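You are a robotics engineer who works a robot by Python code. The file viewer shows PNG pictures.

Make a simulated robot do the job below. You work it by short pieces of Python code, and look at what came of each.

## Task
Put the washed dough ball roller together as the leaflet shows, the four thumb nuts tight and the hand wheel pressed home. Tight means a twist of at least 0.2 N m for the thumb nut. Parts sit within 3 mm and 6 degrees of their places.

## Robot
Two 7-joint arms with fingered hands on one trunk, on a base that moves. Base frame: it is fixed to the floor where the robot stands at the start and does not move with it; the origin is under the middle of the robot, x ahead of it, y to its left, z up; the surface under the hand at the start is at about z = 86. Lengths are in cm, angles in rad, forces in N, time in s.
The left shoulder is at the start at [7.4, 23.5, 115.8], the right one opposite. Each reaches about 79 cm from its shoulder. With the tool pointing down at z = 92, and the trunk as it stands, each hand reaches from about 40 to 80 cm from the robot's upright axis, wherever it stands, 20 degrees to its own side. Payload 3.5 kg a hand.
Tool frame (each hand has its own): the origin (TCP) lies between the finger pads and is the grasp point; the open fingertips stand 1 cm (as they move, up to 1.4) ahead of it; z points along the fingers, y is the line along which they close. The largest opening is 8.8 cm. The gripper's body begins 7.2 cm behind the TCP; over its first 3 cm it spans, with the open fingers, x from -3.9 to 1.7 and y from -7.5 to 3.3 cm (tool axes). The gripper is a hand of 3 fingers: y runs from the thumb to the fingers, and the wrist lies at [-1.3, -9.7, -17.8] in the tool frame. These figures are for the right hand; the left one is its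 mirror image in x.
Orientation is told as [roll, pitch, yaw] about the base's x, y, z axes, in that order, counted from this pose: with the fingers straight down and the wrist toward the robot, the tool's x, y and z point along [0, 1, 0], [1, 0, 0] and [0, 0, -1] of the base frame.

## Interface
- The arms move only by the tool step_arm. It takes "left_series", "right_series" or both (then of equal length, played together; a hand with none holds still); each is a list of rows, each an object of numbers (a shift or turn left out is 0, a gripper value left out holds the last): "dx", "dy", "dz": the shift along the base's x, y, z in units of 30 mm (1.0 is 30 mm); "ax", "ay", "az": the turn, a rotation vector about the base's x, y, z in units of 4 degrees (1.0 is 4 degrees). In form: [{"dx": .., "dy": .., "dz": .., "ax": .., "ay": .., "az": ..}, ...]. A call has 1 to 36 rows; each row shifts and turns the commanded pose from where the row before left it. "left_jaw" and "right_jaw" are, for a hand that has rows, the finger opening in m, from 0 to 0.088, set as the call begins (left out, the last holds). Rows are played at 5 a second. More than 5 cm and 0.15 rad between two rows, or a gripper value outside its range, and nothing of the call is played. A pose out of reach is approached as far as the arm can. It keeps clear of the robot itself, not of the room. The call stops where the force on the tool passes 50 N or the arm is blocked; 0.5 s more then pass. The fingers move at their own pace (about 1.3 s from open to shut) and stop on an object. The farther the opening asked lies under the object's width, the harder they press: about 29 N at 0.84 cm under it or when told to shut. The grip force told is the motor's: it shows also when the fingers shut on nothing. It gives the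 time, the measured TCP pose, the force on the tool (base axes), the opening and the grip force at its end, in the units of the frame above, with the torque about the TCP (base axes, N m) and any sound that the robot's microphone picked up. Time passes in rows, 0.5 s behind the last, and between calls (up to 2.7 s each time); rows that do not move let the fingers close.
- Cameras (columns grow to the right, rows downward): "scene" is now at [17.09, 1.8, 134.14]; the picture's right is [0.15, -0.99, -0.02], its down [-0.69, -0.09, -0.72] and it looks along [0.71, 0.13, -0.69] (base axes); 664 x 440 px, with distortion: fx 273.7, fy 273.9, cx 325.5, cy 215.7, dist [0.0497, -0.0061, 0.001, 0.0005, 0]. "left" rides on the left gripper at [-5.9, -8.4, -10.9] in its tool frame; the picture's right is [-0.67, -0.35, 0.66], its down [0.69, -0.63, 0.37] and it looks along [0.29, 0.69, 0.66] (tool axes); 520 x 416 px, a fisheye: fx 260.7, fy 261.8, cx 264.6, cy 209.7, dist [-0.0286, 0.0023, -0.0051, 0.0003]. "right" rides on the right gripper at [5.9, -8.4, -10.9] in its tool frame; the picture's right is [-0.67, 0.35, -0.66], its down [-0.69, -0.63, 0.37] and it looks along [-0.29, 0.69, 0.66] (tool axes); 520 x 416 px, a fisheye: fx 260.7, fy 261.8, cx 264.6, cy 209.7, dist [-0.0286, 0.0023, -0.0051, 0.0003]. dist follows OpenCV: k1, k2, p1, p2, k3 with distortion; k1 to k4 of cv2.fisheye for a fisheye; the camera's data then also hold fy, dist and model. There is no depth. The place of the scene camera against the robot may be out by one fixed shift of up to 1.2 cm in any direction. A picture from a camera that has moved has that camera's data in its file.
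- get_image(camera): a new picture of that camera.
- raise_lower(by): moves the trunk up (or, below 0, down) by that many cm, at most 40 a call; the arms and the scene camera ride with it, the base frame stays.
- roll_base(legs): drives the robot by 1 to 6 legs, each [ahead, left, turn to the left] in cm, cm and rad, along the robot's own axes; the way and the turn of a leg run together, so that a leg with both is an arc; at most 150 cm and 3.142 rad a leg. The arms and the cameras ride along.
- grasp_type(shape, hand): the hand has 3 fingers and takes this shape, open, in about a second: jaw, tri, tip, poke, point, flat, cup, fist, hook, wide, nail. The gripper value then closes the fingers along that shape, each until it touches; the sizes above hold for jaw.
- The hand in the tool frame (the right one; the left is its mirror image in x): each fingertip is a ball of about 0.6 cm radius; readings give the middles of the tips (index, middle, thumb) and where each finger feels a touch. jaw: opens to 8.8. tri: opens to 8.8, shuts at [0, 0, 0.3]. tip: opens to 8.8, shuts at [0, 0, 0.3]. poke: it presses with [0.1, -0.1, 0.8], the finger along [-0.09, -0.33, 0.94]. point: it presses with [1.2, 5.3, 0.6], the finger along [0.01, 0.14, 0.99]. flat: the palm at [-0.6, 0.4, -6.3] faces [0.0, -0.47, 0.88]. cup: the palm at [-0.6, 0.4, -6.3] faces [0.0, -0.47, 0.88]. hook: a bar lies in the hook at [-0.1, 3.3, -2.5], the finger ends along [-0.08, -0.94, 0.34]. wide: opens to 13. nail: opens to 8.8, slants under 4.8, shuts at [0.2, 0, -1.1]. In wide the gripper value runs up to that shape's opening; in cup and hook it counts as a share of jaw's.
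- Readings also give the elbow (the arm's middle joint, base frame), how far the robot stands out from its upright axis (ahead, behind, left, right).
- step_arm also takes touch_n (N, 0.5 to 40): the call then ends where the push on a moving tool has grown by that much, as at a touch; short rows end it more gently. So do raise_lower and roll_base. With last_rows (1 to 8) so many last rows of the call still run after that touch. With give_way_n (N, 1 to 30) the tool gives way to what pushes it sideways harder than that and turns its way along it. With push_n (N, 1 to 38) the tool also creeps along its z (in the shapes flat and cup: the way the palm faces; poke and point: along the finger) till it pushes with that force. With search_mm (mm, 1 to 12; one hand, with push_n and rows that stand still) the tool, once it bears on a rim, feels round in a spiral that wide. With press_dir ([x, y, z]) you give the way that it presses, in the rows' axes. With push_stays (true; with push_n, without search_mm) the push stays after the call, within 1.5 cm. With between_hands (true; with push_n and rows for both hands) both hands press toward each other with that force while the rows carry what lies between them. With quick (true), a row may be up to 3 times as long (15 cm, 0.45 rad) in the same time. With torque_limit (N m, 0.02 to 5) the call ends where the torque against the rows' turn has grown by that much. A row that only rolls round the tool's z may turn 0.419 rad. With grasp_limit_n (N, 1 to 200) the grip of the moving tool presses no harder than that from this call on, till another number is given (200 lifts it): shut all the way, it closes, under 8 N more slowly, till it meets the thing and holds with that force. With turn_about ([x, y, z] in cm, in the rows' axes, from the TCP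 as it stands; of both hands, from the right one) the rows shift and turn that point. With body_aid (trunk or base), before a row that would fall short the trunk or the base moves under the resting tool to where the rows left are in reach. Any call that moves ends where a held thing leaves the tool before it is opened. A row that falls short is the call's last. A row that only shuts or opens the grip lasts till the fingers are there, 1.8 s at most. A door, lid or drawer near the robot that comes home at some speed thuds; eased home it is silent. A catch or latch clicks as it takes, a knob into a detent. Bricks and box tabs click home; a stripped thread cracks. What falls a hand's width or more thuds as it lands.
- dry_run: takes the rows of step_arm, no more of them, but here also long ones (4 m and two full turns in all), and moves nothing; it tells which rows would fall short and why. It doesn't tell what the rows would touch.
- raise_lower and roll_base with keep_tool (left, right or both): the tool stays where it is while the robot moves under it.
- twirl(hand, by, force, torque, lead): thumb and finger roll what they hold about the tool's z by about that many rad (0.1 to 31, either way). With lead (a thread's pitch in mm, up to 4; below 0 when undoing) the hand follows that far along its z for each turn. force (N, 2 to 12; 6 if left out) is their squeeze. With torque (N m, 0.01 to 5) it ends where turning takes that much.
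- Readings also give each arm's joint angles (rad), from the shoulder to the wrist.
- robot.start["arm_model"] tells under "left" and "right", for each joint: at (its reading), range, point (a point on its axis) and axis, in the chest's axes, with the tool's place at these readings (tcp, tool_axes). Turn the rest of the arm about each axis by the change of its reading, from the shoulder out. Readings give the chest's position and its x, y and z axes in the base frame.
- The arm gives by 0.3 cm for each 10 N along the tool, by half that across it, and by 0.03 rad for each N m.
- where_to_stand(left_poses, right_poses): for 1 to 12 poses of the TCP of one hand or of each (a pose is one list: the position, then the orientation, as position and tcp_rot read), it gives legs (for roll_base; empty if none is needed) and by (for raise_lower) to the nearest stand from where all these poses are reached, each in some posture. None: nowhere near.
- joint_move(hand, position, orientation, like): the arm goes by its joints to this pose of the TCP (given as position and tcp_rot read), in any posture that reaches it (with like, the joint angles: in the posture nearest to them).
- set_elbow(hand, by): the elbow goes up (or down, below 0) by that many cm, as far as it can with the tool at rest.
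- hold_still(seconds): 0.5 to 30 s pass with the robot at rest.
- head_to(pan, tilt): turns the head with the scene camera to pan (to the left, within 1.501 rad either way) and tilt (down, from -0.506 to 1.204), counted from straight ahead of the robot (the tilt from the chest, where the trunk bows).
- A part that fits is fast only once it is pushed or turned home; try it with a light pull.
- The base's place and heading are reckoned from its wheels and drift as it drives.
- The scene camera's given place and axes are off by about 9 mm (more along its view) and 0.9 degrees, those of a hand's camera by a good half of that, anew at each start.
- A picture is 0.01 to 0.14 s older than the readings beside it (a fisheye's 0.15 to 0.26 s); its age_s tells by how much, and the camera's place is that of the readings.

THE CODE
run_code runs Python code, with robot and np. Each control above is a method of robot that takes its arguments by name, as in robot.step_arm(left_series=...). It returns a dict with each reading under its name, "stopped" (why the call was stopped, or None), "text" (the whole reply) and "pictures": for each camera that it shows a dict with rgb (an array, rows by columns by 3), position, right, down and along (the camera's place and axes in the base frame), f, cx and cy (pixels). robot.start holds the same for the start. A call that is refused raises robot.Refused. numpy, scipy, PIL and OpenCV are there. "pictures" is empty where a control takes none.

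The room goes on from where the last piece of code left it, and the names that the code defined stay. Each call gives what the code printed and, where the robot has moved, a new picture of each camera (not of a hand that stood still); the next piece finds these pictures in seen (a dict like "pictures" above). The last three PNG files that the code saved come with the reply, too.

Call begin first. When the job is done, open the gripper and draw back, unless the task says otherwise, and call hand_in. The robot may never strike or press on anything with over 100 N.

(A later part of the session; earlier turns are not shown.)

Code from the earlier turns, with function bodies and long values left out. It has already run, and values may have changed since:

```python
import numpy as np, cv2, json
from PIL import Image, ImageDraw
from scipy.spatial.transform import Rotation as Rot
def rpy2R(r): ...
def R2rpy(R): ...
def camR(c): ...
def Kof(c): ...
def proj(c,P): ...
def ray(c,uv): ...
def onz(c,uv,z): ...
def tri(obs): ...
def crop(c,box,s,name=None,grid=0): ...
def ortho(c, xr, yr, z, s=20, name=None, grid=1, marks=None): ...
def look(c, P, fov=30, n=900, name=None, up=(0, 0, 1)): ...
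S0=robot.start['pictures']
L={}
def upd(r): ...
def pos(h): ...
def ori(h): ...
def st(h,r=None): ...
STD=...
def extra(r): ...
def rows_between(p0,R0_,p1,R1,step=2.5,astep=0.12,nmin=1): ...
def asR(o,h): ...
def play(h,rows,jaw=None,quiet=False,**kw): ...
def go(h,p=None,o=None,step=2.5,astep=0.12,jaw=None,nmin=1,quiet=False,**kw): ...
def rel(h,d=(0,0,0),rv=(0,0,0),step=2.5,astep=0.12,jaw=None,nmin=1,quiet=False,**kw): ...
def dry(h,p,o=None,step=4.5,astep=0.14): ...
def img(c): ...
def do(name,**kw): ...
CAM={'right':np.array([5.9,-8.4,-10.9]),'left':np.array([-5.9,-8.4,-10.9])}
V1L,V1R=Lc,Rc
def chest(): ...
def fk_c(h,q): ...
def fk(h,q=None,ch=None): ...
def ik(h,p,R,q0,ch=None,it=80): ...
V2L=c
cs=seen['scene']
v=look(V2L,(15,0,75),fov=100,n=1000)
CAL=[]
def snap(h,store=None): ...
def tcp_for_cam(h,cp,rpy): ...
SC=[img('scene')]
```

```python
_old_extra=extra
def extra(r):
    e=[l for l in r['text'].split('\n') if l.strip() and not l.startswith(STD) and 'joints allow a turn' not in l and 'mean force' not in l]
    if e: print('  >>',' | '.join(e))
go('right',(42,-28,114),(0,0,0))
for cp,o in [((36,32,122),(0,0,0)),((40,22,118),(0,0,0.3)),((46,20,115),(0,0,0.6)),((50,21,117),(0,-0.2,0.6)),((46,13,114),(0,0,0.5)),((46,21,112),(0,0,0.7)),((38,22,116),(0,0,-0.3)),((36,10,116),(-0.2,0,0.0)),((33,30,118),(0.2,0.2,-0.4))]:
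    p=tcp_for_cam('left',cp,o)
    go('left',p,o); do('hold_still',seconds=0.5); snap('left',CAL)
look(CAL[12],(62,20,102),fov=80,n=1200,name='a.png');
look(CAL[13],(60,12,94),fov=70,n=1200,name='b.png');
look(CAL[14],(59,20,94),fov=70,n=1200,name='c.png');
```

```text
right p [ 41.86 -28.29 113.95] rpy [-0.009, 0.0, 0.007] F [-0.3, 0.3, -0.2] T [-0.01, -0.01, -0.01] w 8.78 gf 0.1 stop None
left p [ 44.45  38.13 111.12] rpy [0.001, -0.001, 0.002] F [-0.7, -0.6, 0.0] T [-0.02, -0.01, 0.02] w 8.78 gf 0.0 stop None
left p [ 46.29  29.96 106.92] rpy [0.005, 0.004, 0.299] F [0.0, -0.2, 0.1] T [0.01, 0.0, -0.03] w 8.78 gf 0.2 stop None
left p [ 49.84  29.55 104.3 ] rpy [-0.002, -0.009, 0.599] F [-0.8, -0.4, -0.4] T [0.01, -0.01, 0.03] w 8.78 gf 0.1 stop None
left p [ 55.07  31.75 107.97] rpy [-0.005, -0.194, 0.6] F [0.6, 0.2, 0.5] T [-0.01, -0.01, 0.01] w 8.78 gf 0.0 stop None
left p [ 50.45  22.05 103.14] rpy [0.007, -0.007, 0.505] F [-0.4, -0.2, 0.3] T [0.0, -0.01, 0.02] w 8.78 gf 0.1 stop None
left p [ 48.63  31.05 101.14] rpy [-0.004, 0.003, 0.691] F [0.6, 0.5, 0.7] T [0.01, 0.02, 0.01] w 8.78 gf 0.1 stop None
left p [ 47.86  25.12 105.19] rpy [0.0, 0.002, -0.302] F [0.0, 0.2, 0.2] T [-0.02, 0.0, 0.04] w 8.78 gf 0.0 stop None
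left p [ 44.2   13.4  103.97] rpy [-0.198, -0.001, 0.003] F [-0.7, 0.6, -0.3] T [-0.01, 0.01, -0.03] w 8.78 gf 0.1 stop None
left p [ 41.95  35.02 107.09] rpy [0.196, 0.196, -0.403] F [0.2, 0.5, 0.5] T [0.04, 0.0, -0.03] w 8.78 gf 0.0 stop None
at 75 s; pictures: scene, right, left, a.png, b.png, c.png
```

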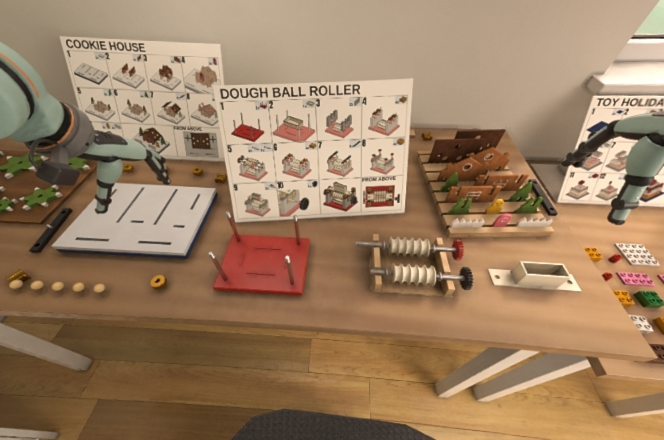

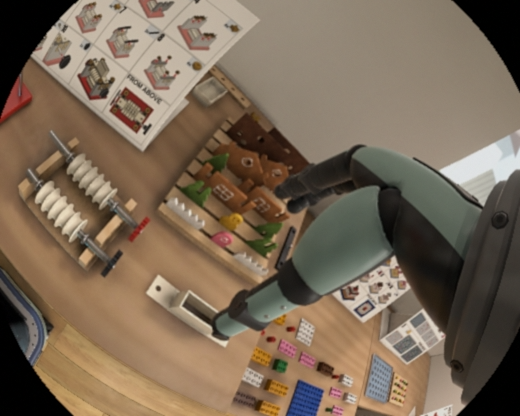

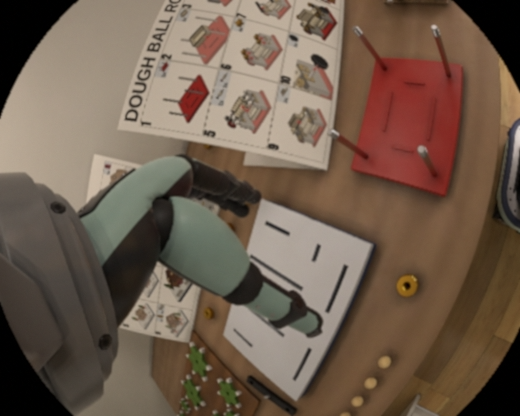

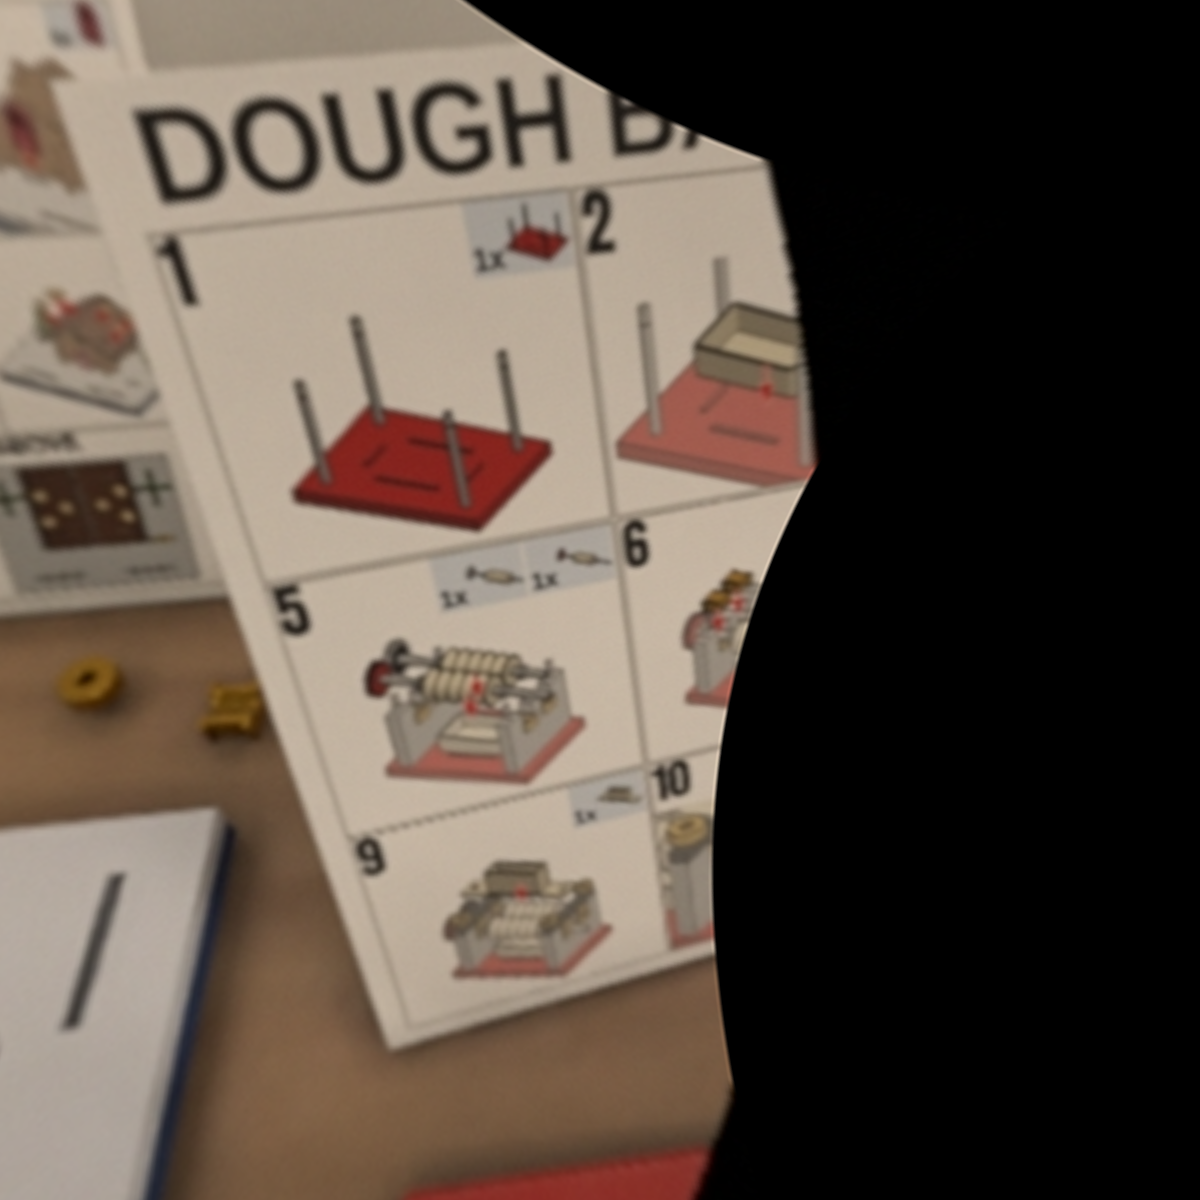

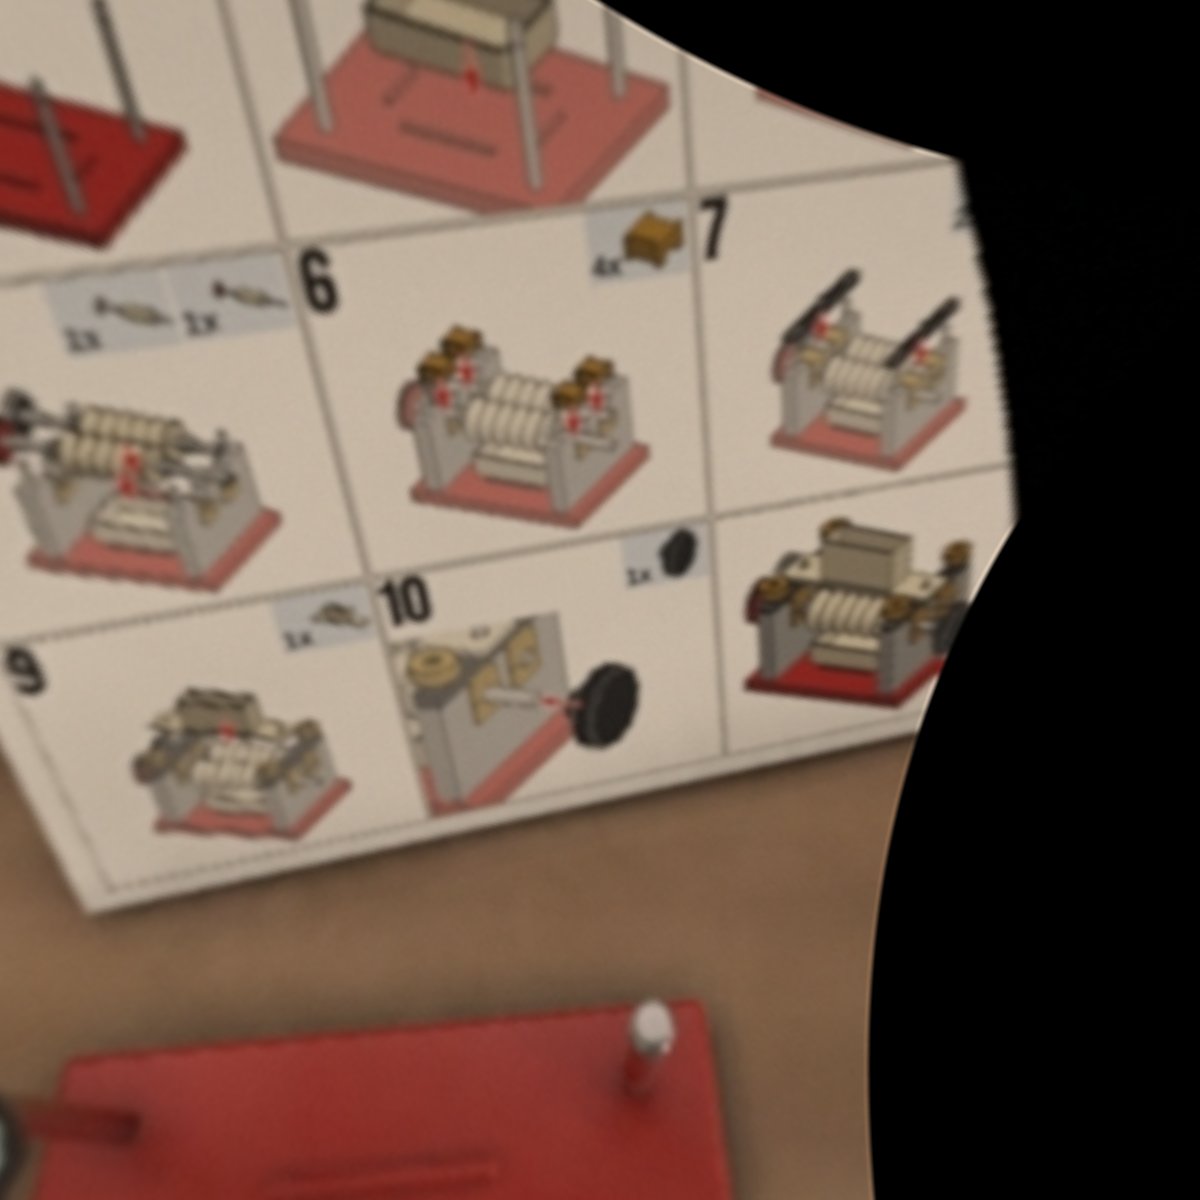

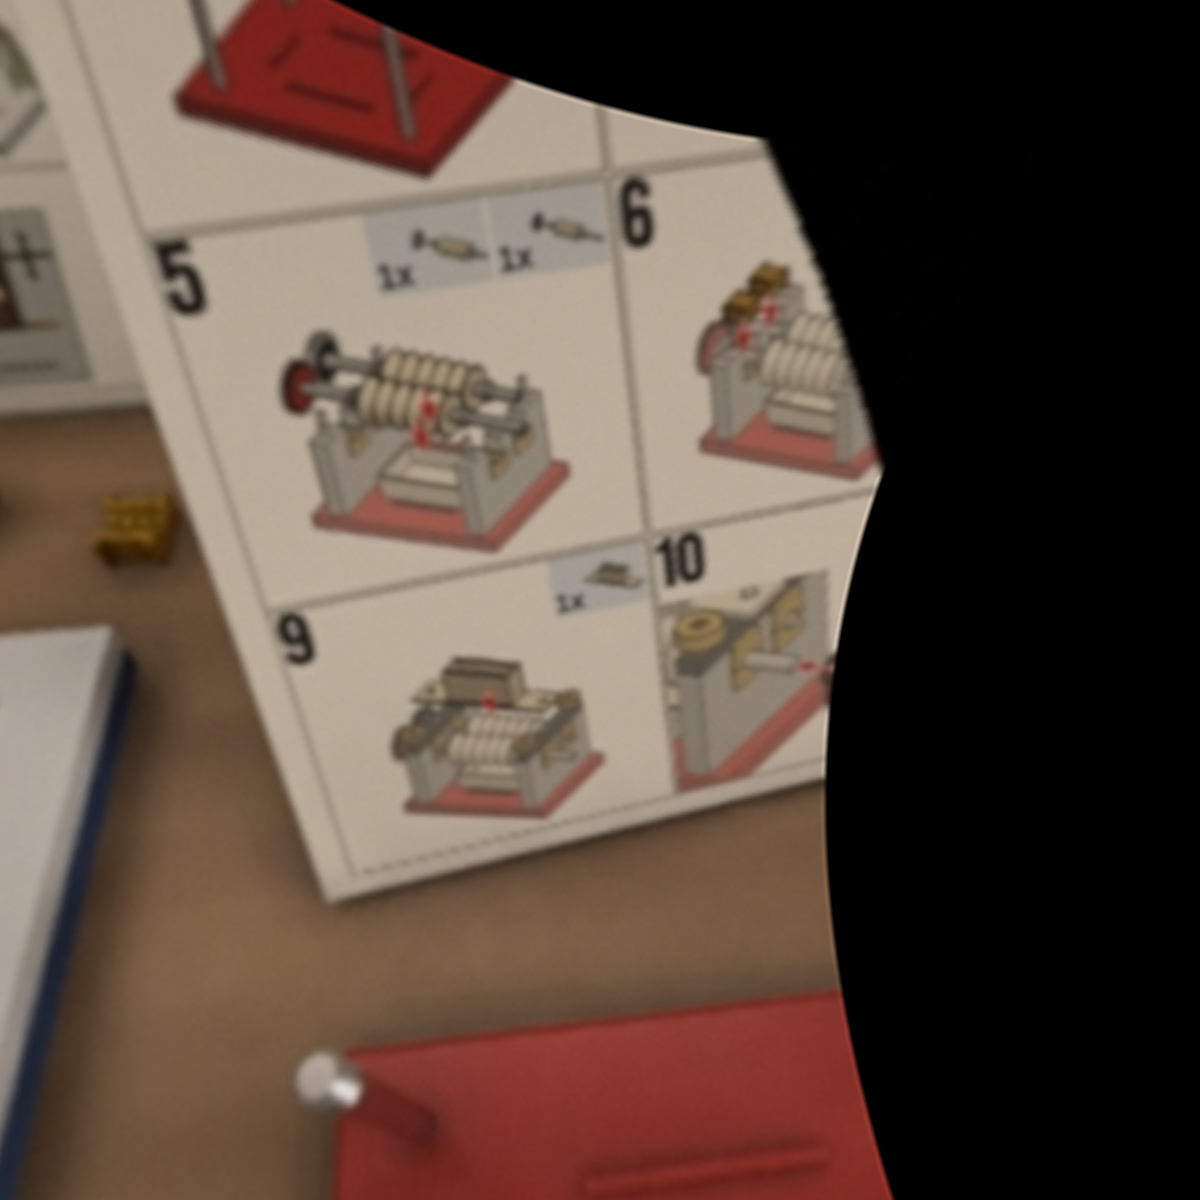

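```python
import pickle
pickle.dump(dict(CAL=CAL,SC=SC,S0=S0,V1L=V1L,V1R=V1R),open('cal.pkl','wb'))
def planewarp(c,O,U,V,ur,vr,s):
    W=int((ur[1]-ur[0])*s); H=int((vr[1]-vr[0])*s)
    u,v=np.meshgrid(ur[0]+(np.arange(W)+.5)/s,vr[1]-(np.arange(H)+.5)/s)
    P=O+u.ravel()[:,None]*U+v.ravel()[:,None]*V
    uv=proj(c,P).astype(np.float32); uv[((P-c['position'])@camR(c))[:,2]<0.01]=-10
    mx=uv[:,0].reshape(H,W); my=uv[:,1].reshape(H,W)
    return cv2.remap(c['rgb'],mx,my,cv2.INTER_CUBIC),mx,my
# hand mask
def handmask(h):
    ims=np.stack([c['rgb'].astype(float) for c in CAL if c['hand']==h])
    m=np.ones((416,520),np.uint8)
    poly=np.array([(205,330),(270,265),(300,225),(272,205),(272,180),(355,138),(420,150),(480,175),(520,160),(520,416),(430,416),(430,330),(395,265),(330,300),(230,350)])
    if h=='left': poly=np.array([(0,160),(70,195),(130,155),(190,148),(268,190),(260,222),(235,225),(260,265),(330,310),(325,345),(235,310),(170,272),(125,330),(120,416),(0,416)])
    cv2.fillPoly(m,[poly.astype(np.int32)],0)
    yy,xx=np.mgrid[:416,:520]; m[np.hypot(xx-264.6,yy-209.7)>265]=0
    m[:4]=0;m[-4:]=0;m[:,:4]=0;m[:,-4:]=0
    return m
MASK={h:handmask(h) for h in('left','right')}; MASK['scene']=np.ones((440,664),np.uint8)
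O=np.array([54.3,27.8,86.5]); U=np.array([7,-42,0.]); U/=np.linalg.norm(U); N=np.cross([0,0,1],U); V=np.array([0,0,1.])*np.cos(0.42)+N*np.sin(0.42); print(V)
for c in SC: c['hand']='scene'
views=CAL+SC
sift=cv2.SIFT_create(contrastThreshold=0.02)
F=[]
for c in views:
    w,mx,my=planewarp(c,O,U,V,(-3,45),(-2,34),16)
    m=cv2.remap(MASK[c['hand']],mx,my,cv2.INTER_NEAREST); m=cv2.erode(m,np.ones((15,15),np.uint8))
    k,d=sift.detectAndCompute(cv2.cvtColor(w,cv2.COLOR_RGB2GRAY),m)
    pts=np.array([x.pt for x in k],np.float32)
    uv=np.stack([cv2.remap(mx,pts[:,0:1],pts[:,1:2],cv2.INTER_LINEAR).ravel(),cv2.remap(my,pts[:,0:1],pts[:,1:2],cv2.INTER_LINEAR).ravel()],1)
    F.append((pts,d,uv,w))
print([len(f[0]) for f in F])
Image.fromarray(np.vstack([np.hstack([F[i][3] for i in (0,1)]),np.hstack([F[i][3] for i in (9,18)])])).save('a.png')
```

```text
[0.4  0.07 0.91]
[1021, 1257, 868, 774, 1278, 804, 1277, 1200, 993, 498, 685, 727, 693, 1040, 574, 844, 810, 578, 1472]
at 75 s; pictures: a.png
```

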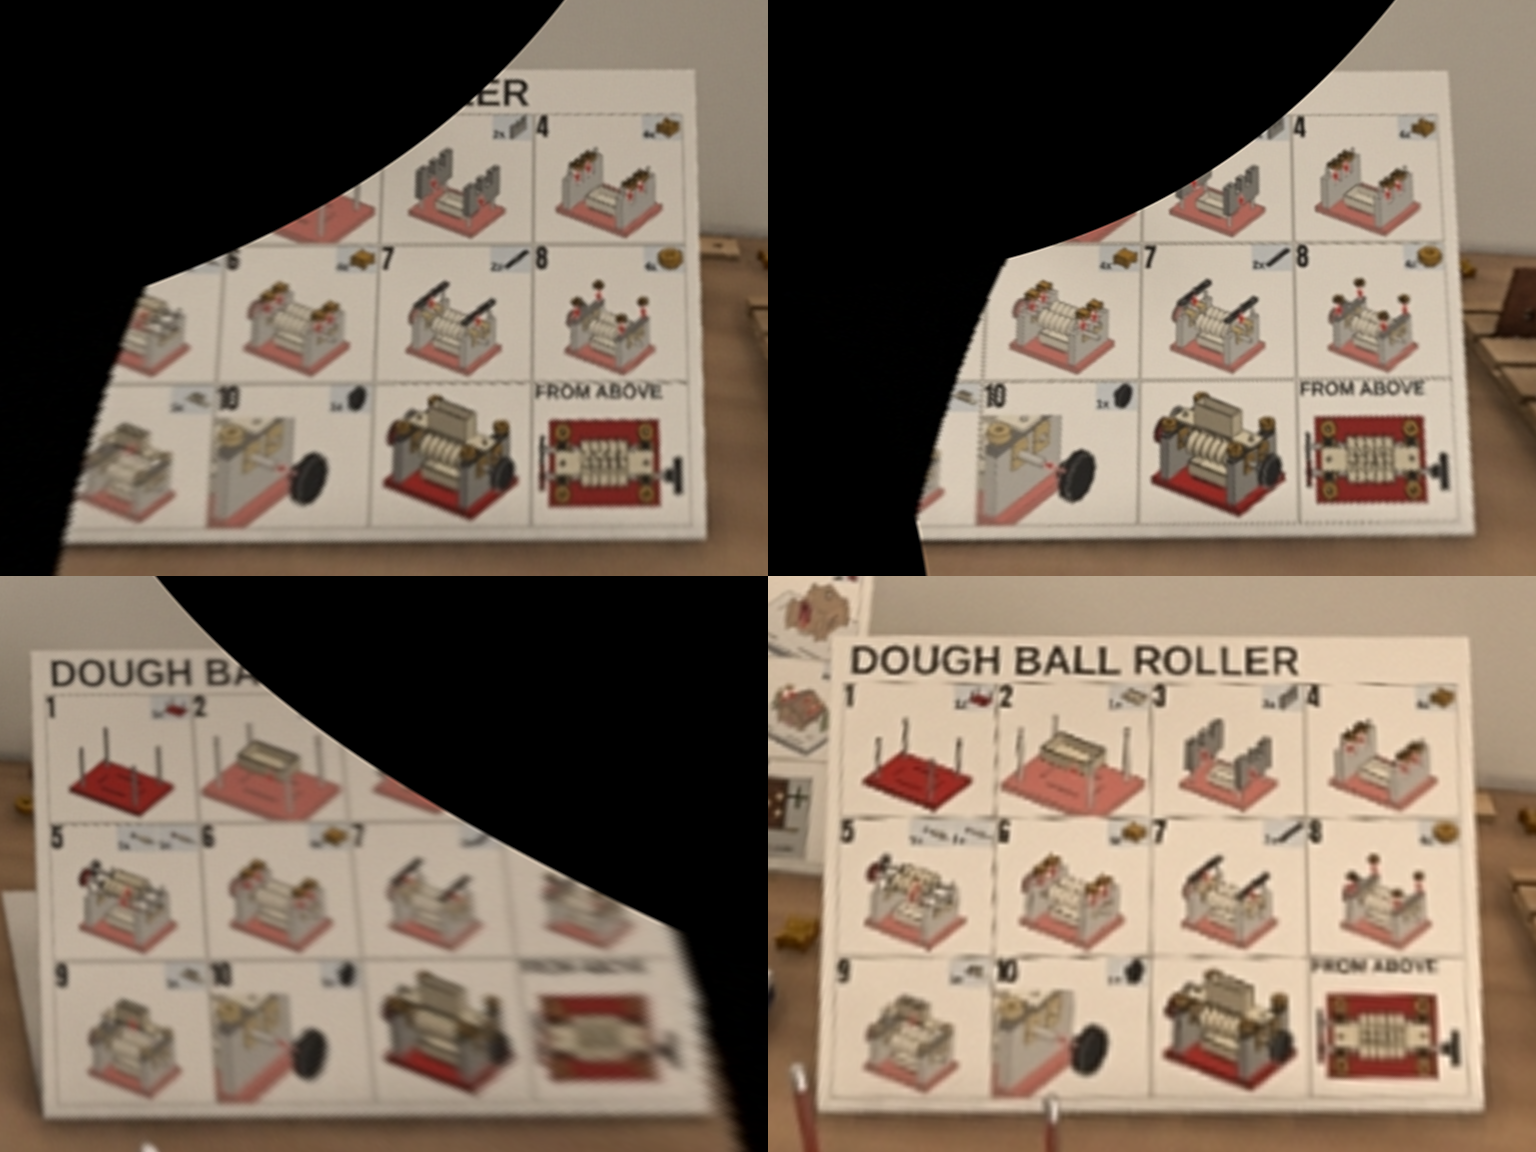

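```python
from scipy.optimize import least_squares
bf=cv2.BFMatcher()
M=[]
for i in range(len(views)):
    for j in range(i+1,len(views)):
        ms=bf.knnMatch(F[i][1],F[j][1],k=2)
        g=[m for m,n in ms if m.distance<0.75*n.distance and np.linalg.norm(F[i][0][m.queryIdx]-F[j][0][m.trainIdx])<60]
        if len(g)<15: continue
        a=np.array([m.queryIdx for m in g]); b=np.array([m.trainIdx for m in g])
        Hh,inl=cv2.findHomography(F[i][0][a],F[j][0][b],cv2.RANSAC,1.2)
        if Hh is None: continue
        inl=inl.ravel()>0
        if inl.sum()<15: continue
        idx=np.where(inl)[0]; 
        if len(idx)>80: idx=np.random.choice(idx,80,replace=False)
        M.append((i,j,ray(views[i],F[i][2][a[idx]])@camR(views[i]),ray(views[j],F[j][2][b[idx]])@camR(views[j])))
print(len(M),sum(len(m[2]) for m in M))
HI={'left':0,'right':1,'scene':2}
def corr(c,x):
    Rc=camR(c); return np.array(c['position'])+Rc@x[:3], Rc@Rot.from_rotvec(x[3:6]).as_matrix()
N0=np.cross(U,V)
def resid(x,pv=False,sp=0.1,sr=0.003):
    n=N0+x[18]*U+x[19]*V; n/=np.linalg.norm(n); d=n@(O+20*U+14*V)+x[20]
    P=[]
    for k,c in enumerate(views):
        xx=x[HI[c['hand']]*6:][:6].copy()
        if pv: xx+=x[21+6*k:27+6*k]
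        P.append(corr(c,xx))
    out=[]
    for i,j,a,b in M:
        ra=a@P[i][1].T; ta=(d-n@P[i][0])/(ra@n); A=P[i][0]+ra*ta[:,None]
        rb=b@P[j][1].T; tb=(d-n@P[j][0])/(rb@n); B=P[j][0]+rb*tb[:,None]
        e=(A-B)/np.sqrt(ta**2+tb**2)[:,None]*260
        out.append(e@U); out.append(e@V)
    out=np.concatenate(out)/0.5
    pri=[x[:18]/np.tile([.3,.3,.3,.006,.006,.006],3)*2]
    if pv: pri.append(x[21:]/np.tile([sp]*3+[sr]*3,len(views))*2)
    return np.concatenate([out]+pri)
s=least_squares(resid,np.zeros(21),loss='soft_l1',x_scale=np.r_[np.tile([.3,.3,.3,.006,.006,.006],3),.01,.01,.3])
print(np.sqrt(np.mean(s.fun[:-18]**2))*.5); print(np.round(s.x[:18].reshape(3,6)*[1,1,1,57.3,57.3,57.3],2),s.x[18:])
x0=np.r_[s.x,np.zeros(6*len(views))]
s2=least_squares(lambda x:resid(x,True),x0,loss='soft_l1',x_scale=np.r_[np.tile([.3,.3,.3,.006,.006,.006],3),.01,.01,.3,np.tile([.1]*3+[.003]*3,len(views))],max_nfev=15)
print(np.sqrt(np.mean(s2.fun[:-18-6*len(views)]**2))*.5); print(np.round(s2.x[:18].reshape(3,6)*[1,1,1,57.3,57.3,57.3],2),s2.x[18:21]); print(s2.x[21:].reshape(-1,6)*[1,1,1,57.3,57.3,57.3])
```

```text
138 9787
0.6450408817524416
[[-0.18  0.38 -0.67 -0.08  0.14  0.46]
 [-0.37  0.54  0.05 -0.5   0.16  0.05]
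 [-1.04  0.59 -0.69 -0.42  0.49  0.03]] [ 0.    0.1  -0.94]
0.15667605616369273
[[-0.02  0.32 -0.88 -0.13 -0.1   0.28]
 [-0.19  0.56  0.1  -0.37  0.02  0.07]
 [-0.5   0.58 -0.63 -0.31  0.09 -0.05]] [-0.    0.1  -0.83]
[[-0.01  0.06 -0.09  0.04 -0.02 -0.  ]
 [ 0.03  0.24  0.06 -0.03  0.01  0.11]
 [-0.08 -0.07  0.04  0.01 -0.07  0.07]
 [ 0.02  0.06 -0.13 -0.09  0.06 -0.02]
 [-0.12 -0.07  0.01 -0.08  0.05 -0.1 ]
 [-0.11 -0.06 -0.12 -0.   -0.02  0.01]
 [ 0.02  0.05 -0.01 -0.    0.03 -0.15]
 [ 0.07 -0.03  0.04  0.01  0.03 -0.  ]
 [ 0.02  0.01  0.17  0.05 -0.07  0.05]
 [ 0.04  0.07  0.01 -0.02  0.04  0.12]
 [ 0.06  0.01 -0.04 -0.01 -0.01 -0.08]
 [ 0.04 -0.04  0.06 -0.12 -0.01  0.  ]
 [-0.18 -0.06 -0.04  0.08 -0.02  0.01]
 [-0.07  0.11 -0.01 -0.04  0.09 -0.05]
 [-0.14  0.04 -0.02 -0.13 -0.01  0.03]
 [-0.09 -0.09  0.04  0.04 -0.01  0.05]
 [ 0.06 -0.05  0.03  0.03 -0.04  0.04]
 [ 0.05  0.06 -0.04  0.09 -0.03 -0.06]
 [-0.02  0.02 -0.02 -0.04  0.02 -0.01]]
at 75 s; pictures: none, as the robot has not moved
```

```python
HE={h:s2.x[HI[h]*6:HI[h]*6+6].copy() for h in HI}
def setpose(c,p,R):
    d=dict(c); d['position']=np.array(p); d['right'],d['down'],d['along']=R[:,0].copy(),R[:,1].copy(),R[:,2].copy(); return d
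def fix(c,h=None,ex=0):
    h=h or c['hand']; p,R=corr(c,HE[h]+ex); d=setpose(c,p,R); d['hand']=h; d['raw']=c; return d
VW=[fix(c,ex=s2.x[21+6*k:27+6*k]) for k,c in enumerate(views)]
x=s2.x; nL=N0+x[18]*U+x[19]*V; nL/=np.linalg.norm(nL); dL=nL@(O+20*U+14*V)+x[20]; print(nL,dL)
ims=[ortho(VW[i],(33,57),(4,32),87.2,s=25,grid=2) for i in (7,8,17,15)]
Image.fromarray(np.vstack([np.hstack([np.array(ims[0]),np.array(ims[1])]),np.hstack([np.array(ims[2]),np.array(ims[3])])])).save('a.png')
```

```text
[-0.85 -0.14  0.5 ] -6.49592063233687
at 75 s; pictures: a.png
```

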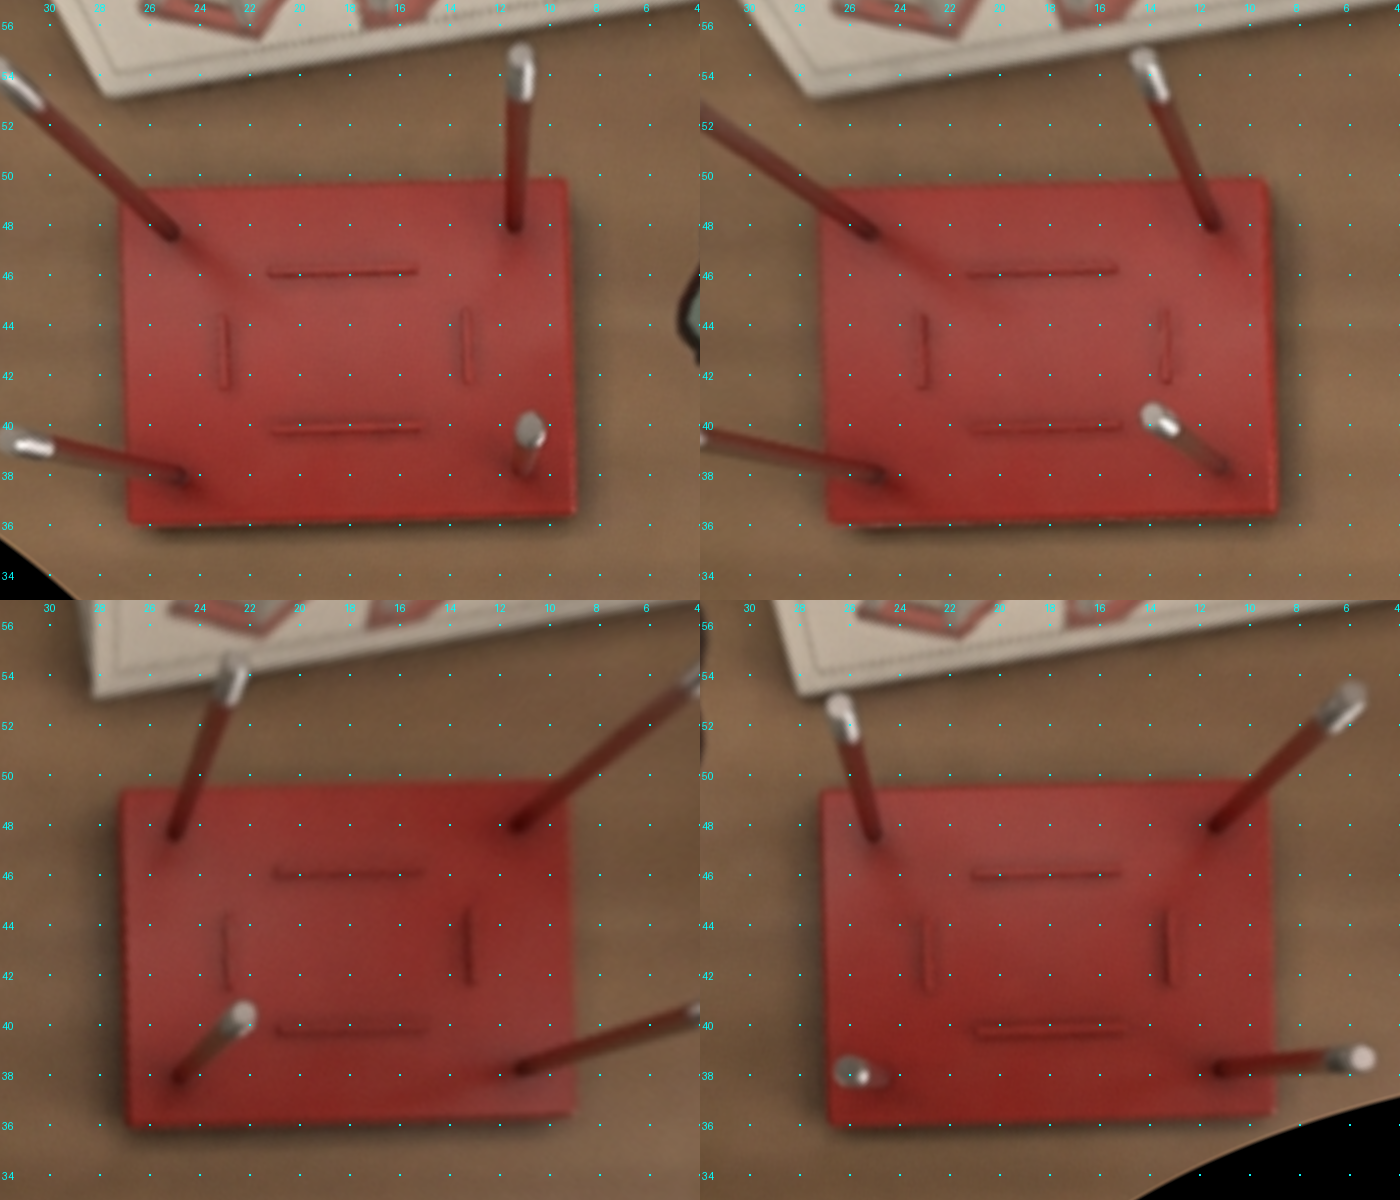

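```python
def opx(xr,yr,z,s,u,v): return np.array([xr[1]-v/s,yr[1]-u/s,z])
def triP(obs):
    return tri([(c,proj(c,P)[0]) for c,P in obs])
f=lambda u,v: opx((33,57),(4,32),87.2,25,u,v)
print('NR',triP([(VW[7],f(530,428)),(VW[8],f(452,414)),(VW[15],f(663,458))]))
print('FR',triP([(VW[7],f(521,55)),(VW[8],f(443,59)),(VW[15],f(653,95))]))
print('FL',triP([(VW[17],f(236,65)),(VW[15],f(139,106))]))
print('NL',triP([(VW[17],f(243,415)),(VW[15],f(148,470))]))
ims=[ortho(VW[i],(36,58),(-30,0),92,s=23,grid=2) for i in (0,1,6,8)]
def tile(ims,name,nc=2):
    ims=[np.array(i['rgb'] if isinstance(i,dict) else i) for i in ims]
    while len(ims)%nc: ims.append(np.zeros_like(ims[0]))
    Image.fromarray(np.vstack([np.hstack(ims[i:i+nc]) for i in range(0,len(ims),nc)])).save(name)
tile(ims,'a.png')
```

```text
NR (array([38.28, 11.17, 97.13]), [array([ 0.2, -0.5]), array([-0.9,  0.1]), array([-0.3, -0.4])])
FR (array([47.91, 11.41, 97.12]), [array([-0.3,  0.2]), array([-0.3,  0.1]), array([-0.5, -0.5])])
FL (array([47.54, 25.03, 97.07]), [array([-0.3,  0. ]), array([0.4, 0.1])])
NL (array([37.91, 24.81, 96.98]), [array([-0.1,  0. ]), array([0.1, 0. ])])
at 75 s; pictures: a.png
```

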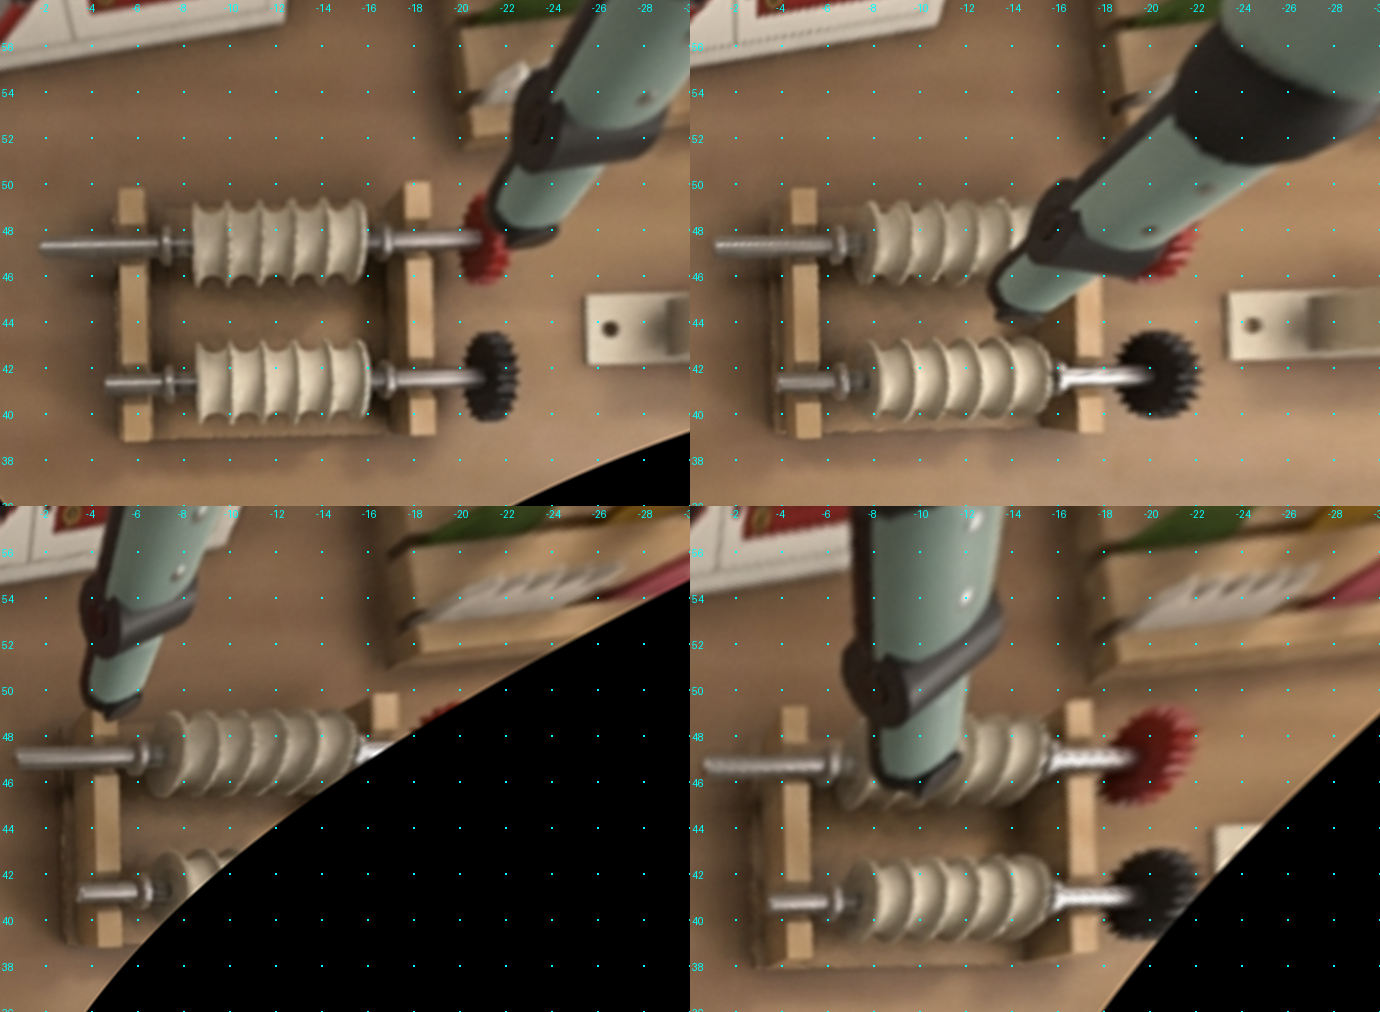

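```python
def onplane(c,uv,n,d):
    r=ray(c,uv); p=np.array(c['position']); return p+r*((d-n@p)/(r@n))[:,None]
UL=np.cross([0,0,1.],nL); UL/=np.linalg.norm(UL); VL=np.cross(nL,UL); OL=O+nL*(dL-nL@O); print(UL,VL,OL)
sM=24; ur=(-2,44); vr=(-2,33)
acc=0; wsum=0
for c in VW:
    w,mx,my=planewarp(c,OL,UL,VL,ur,vr,sM)
    m=cv2.remap(MASK[c['hand']],mx,my,cv2.INTER_NEAREST); m=cv2.distanceTransform(m,cv2.DIST_L2,3).clip(0,40)/40
    gx=np.gradient(mx); gy=np.gradient(my); det=np.abs(gx[0]*gy[1]-gx[1]*gy[0]).clip(0,2)
    wt=m*det**2*(0.4 if c['hand']=='left' else 1)
    w=w.astype(float); sel=(m>0.9); 
    ww=w[int(4*sM):int(32*sM),int(3*sM):int(41*sM)][sel[int(4*sM):int(32*sM),int(3*sM):int(41*sM)]]
    w=w/np.percentile(ww,80,axis=0)*220
    acc=acc+w*wt[...,None]; wsum=wsum+wt
MOS=(acc/(wsum[...,None]+1e-9)).clip(0,255).astype(np.uint8)
Image.fromarray(MOS).save('a.png')
```

```text
[ 0.16 -0.99  0.  ] [0.49 0.08 0.87] [53.78 27.71 86.81]
at 75 s; pictures: a.png
```

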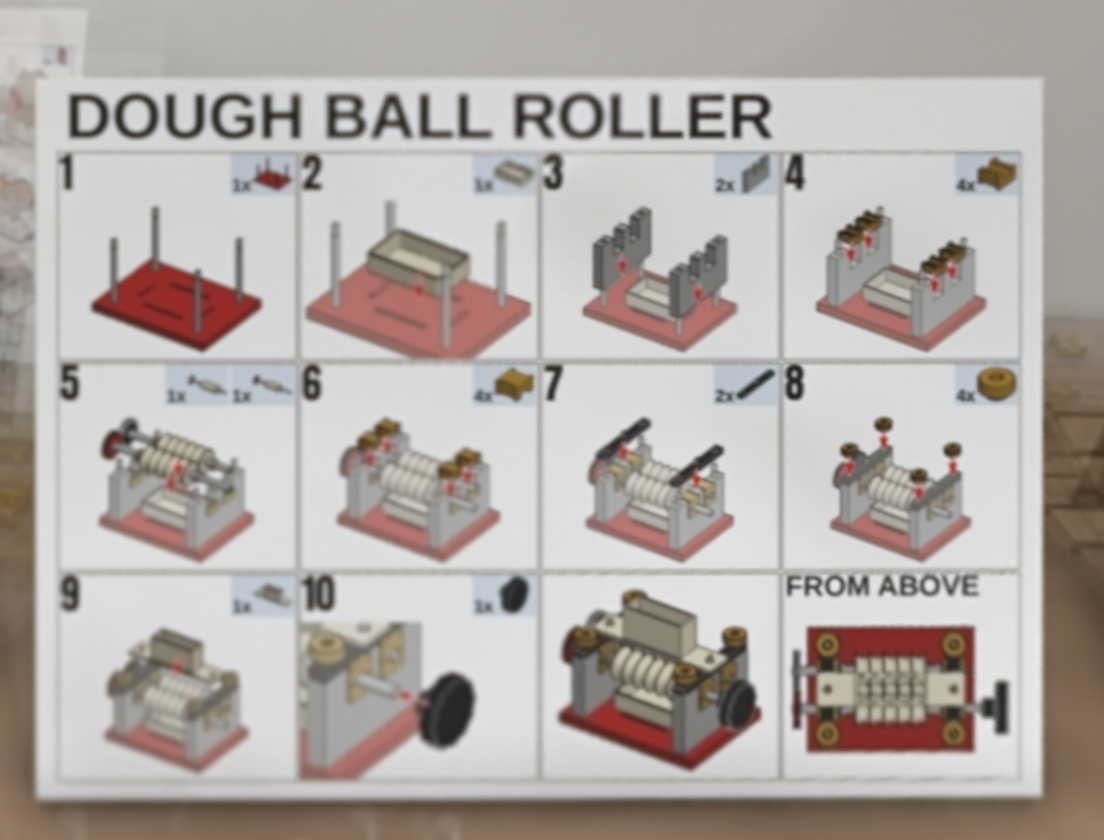

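```python
def LP(u,v): return OL+u*UL+v*VL
LEAF=np.array([LP(-.5,-.25),LP(41.46,-.25),LP(41.46,29.75),LP(-.5,29.75)]); print(LEAF)
v1l=fix(V1L,'left'); v1r=fix(V1R,'right'); sc=VW[18]
print(triP([(sc,onz(sc,(59,35),113)[0]),(v1l,onz(v1l,(184,322),113)[0])]))
print(triP([(sc,onz(sc,(221,42),113)[0]),(v1l,onz(v1l,(300,208),113)[0])]))
print(onz(v1l,[(387,285),(269,367)],86.2), onz(sc,[(90,154)],86.2))
go('left',(58,32,120),(0,0,0))
go('right',(58,-18,120),(0,0,0))
do('head_to',pan=0.55,tilt=0.4); a=fix(img('scene'),'scene')
do('head_to',pan=-0.45,tilt=0.4); b=fix(img('scene'),'scene')
def armspheres(h,q=None,ch=None):
    P,Q,pts,axs=fk(h,q,ch); sg=1 if h=='right' else -1
    S=[]
    for t in np.linspace(0,1,7): S.append(np.r_[pts[1]*(1-t)+pts[3]*t,6.5])
    for t in np.linspace(0,1,9)[1:]: S.append(np.r_[pts[3]*(1-t)+pts[5]*t,6.3-1.8*t])
    for p,r in [((-1.3,-7.5,-14.5),4.3),((-1.2,-5,-11.5),3.8),((-1,-2,-9),3.2),((-.5,1.5,-7),2.3),((0,-4,-6),1.8),((5.9,-9,-11.7),2.6),((3,-8,-12),2)]:
        S.append(np.r_[P+Q@(np.array(p)*[sg,1,1]),r])
    return np.array(S)
def drawS(c,S,s=2,name=None):
    im=crop(c,(0,0,c['rgb'].shape[1],c['rgb'].shape[0]),s); d=ImageDraw.Draw(im)
    for x in S:
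        v=x[:3]-c['position']; D=np.linalg.norm(v); v/=D
        if v@c['along']<0.45 or D<x[3]+1: continue
        e1=np.cross(v,[0,0,1]); e1/=np.linalg.norm(e1); e2=np.cross(v,e1); t=np.linspace(0,6.283,30)[:,None]
        ring=c['position']+v*np.sqrt(D*D-x[3]**2)+x[3]*(np.cos(t)*e1+np.sin(t)*e2)
        d.line([tuple(p) for p in (proj(c,ring)+.5)*s],fill=(255,255,0))
    if name: im.save(name)
drawS(a,armspheres('left'),2,'a.png'); drawS(b,armspheres('right'),2,'b.png')
```

```text
[[ 53.57  28.19  86.59]
 [ 60.46 -13.2   86.59]
 [ 75.25 -10.74 112.57]
 [ 68.36  30.65 112.57]]
(array([ 90.07,  78.49, 112.79]), [array([1.4, 0.5]), array([-0.6,  0.6])])
(array([ 90.65,  36.55, 113.06]), [array([-0.8,  0.3]), array([ 0.4, -1.1])])
[[76.35 36.45 86.2 ]
 [76.36 78.82 86.2 ]] [[75.77 79.64 86.2 ]]
left p [ 57.79  31.89 120.2 ] rpy [0.004, 0.004, -0.004] F [-0.3, -0.1, 0.2] T [0.01, 0.02, 0.0] w 8.78 gf 0.2 stop None
right p [ 57.99 -17.85 120.11] rpy [-0.002, -0.002, -0.002] F [0.0, -0.5, -1.2] T [-0.01, -0.05, 0.0] w 8.78 gf 0.0 stop None
at 82 s; pictures: scene, right, left, a.png, b.png
```

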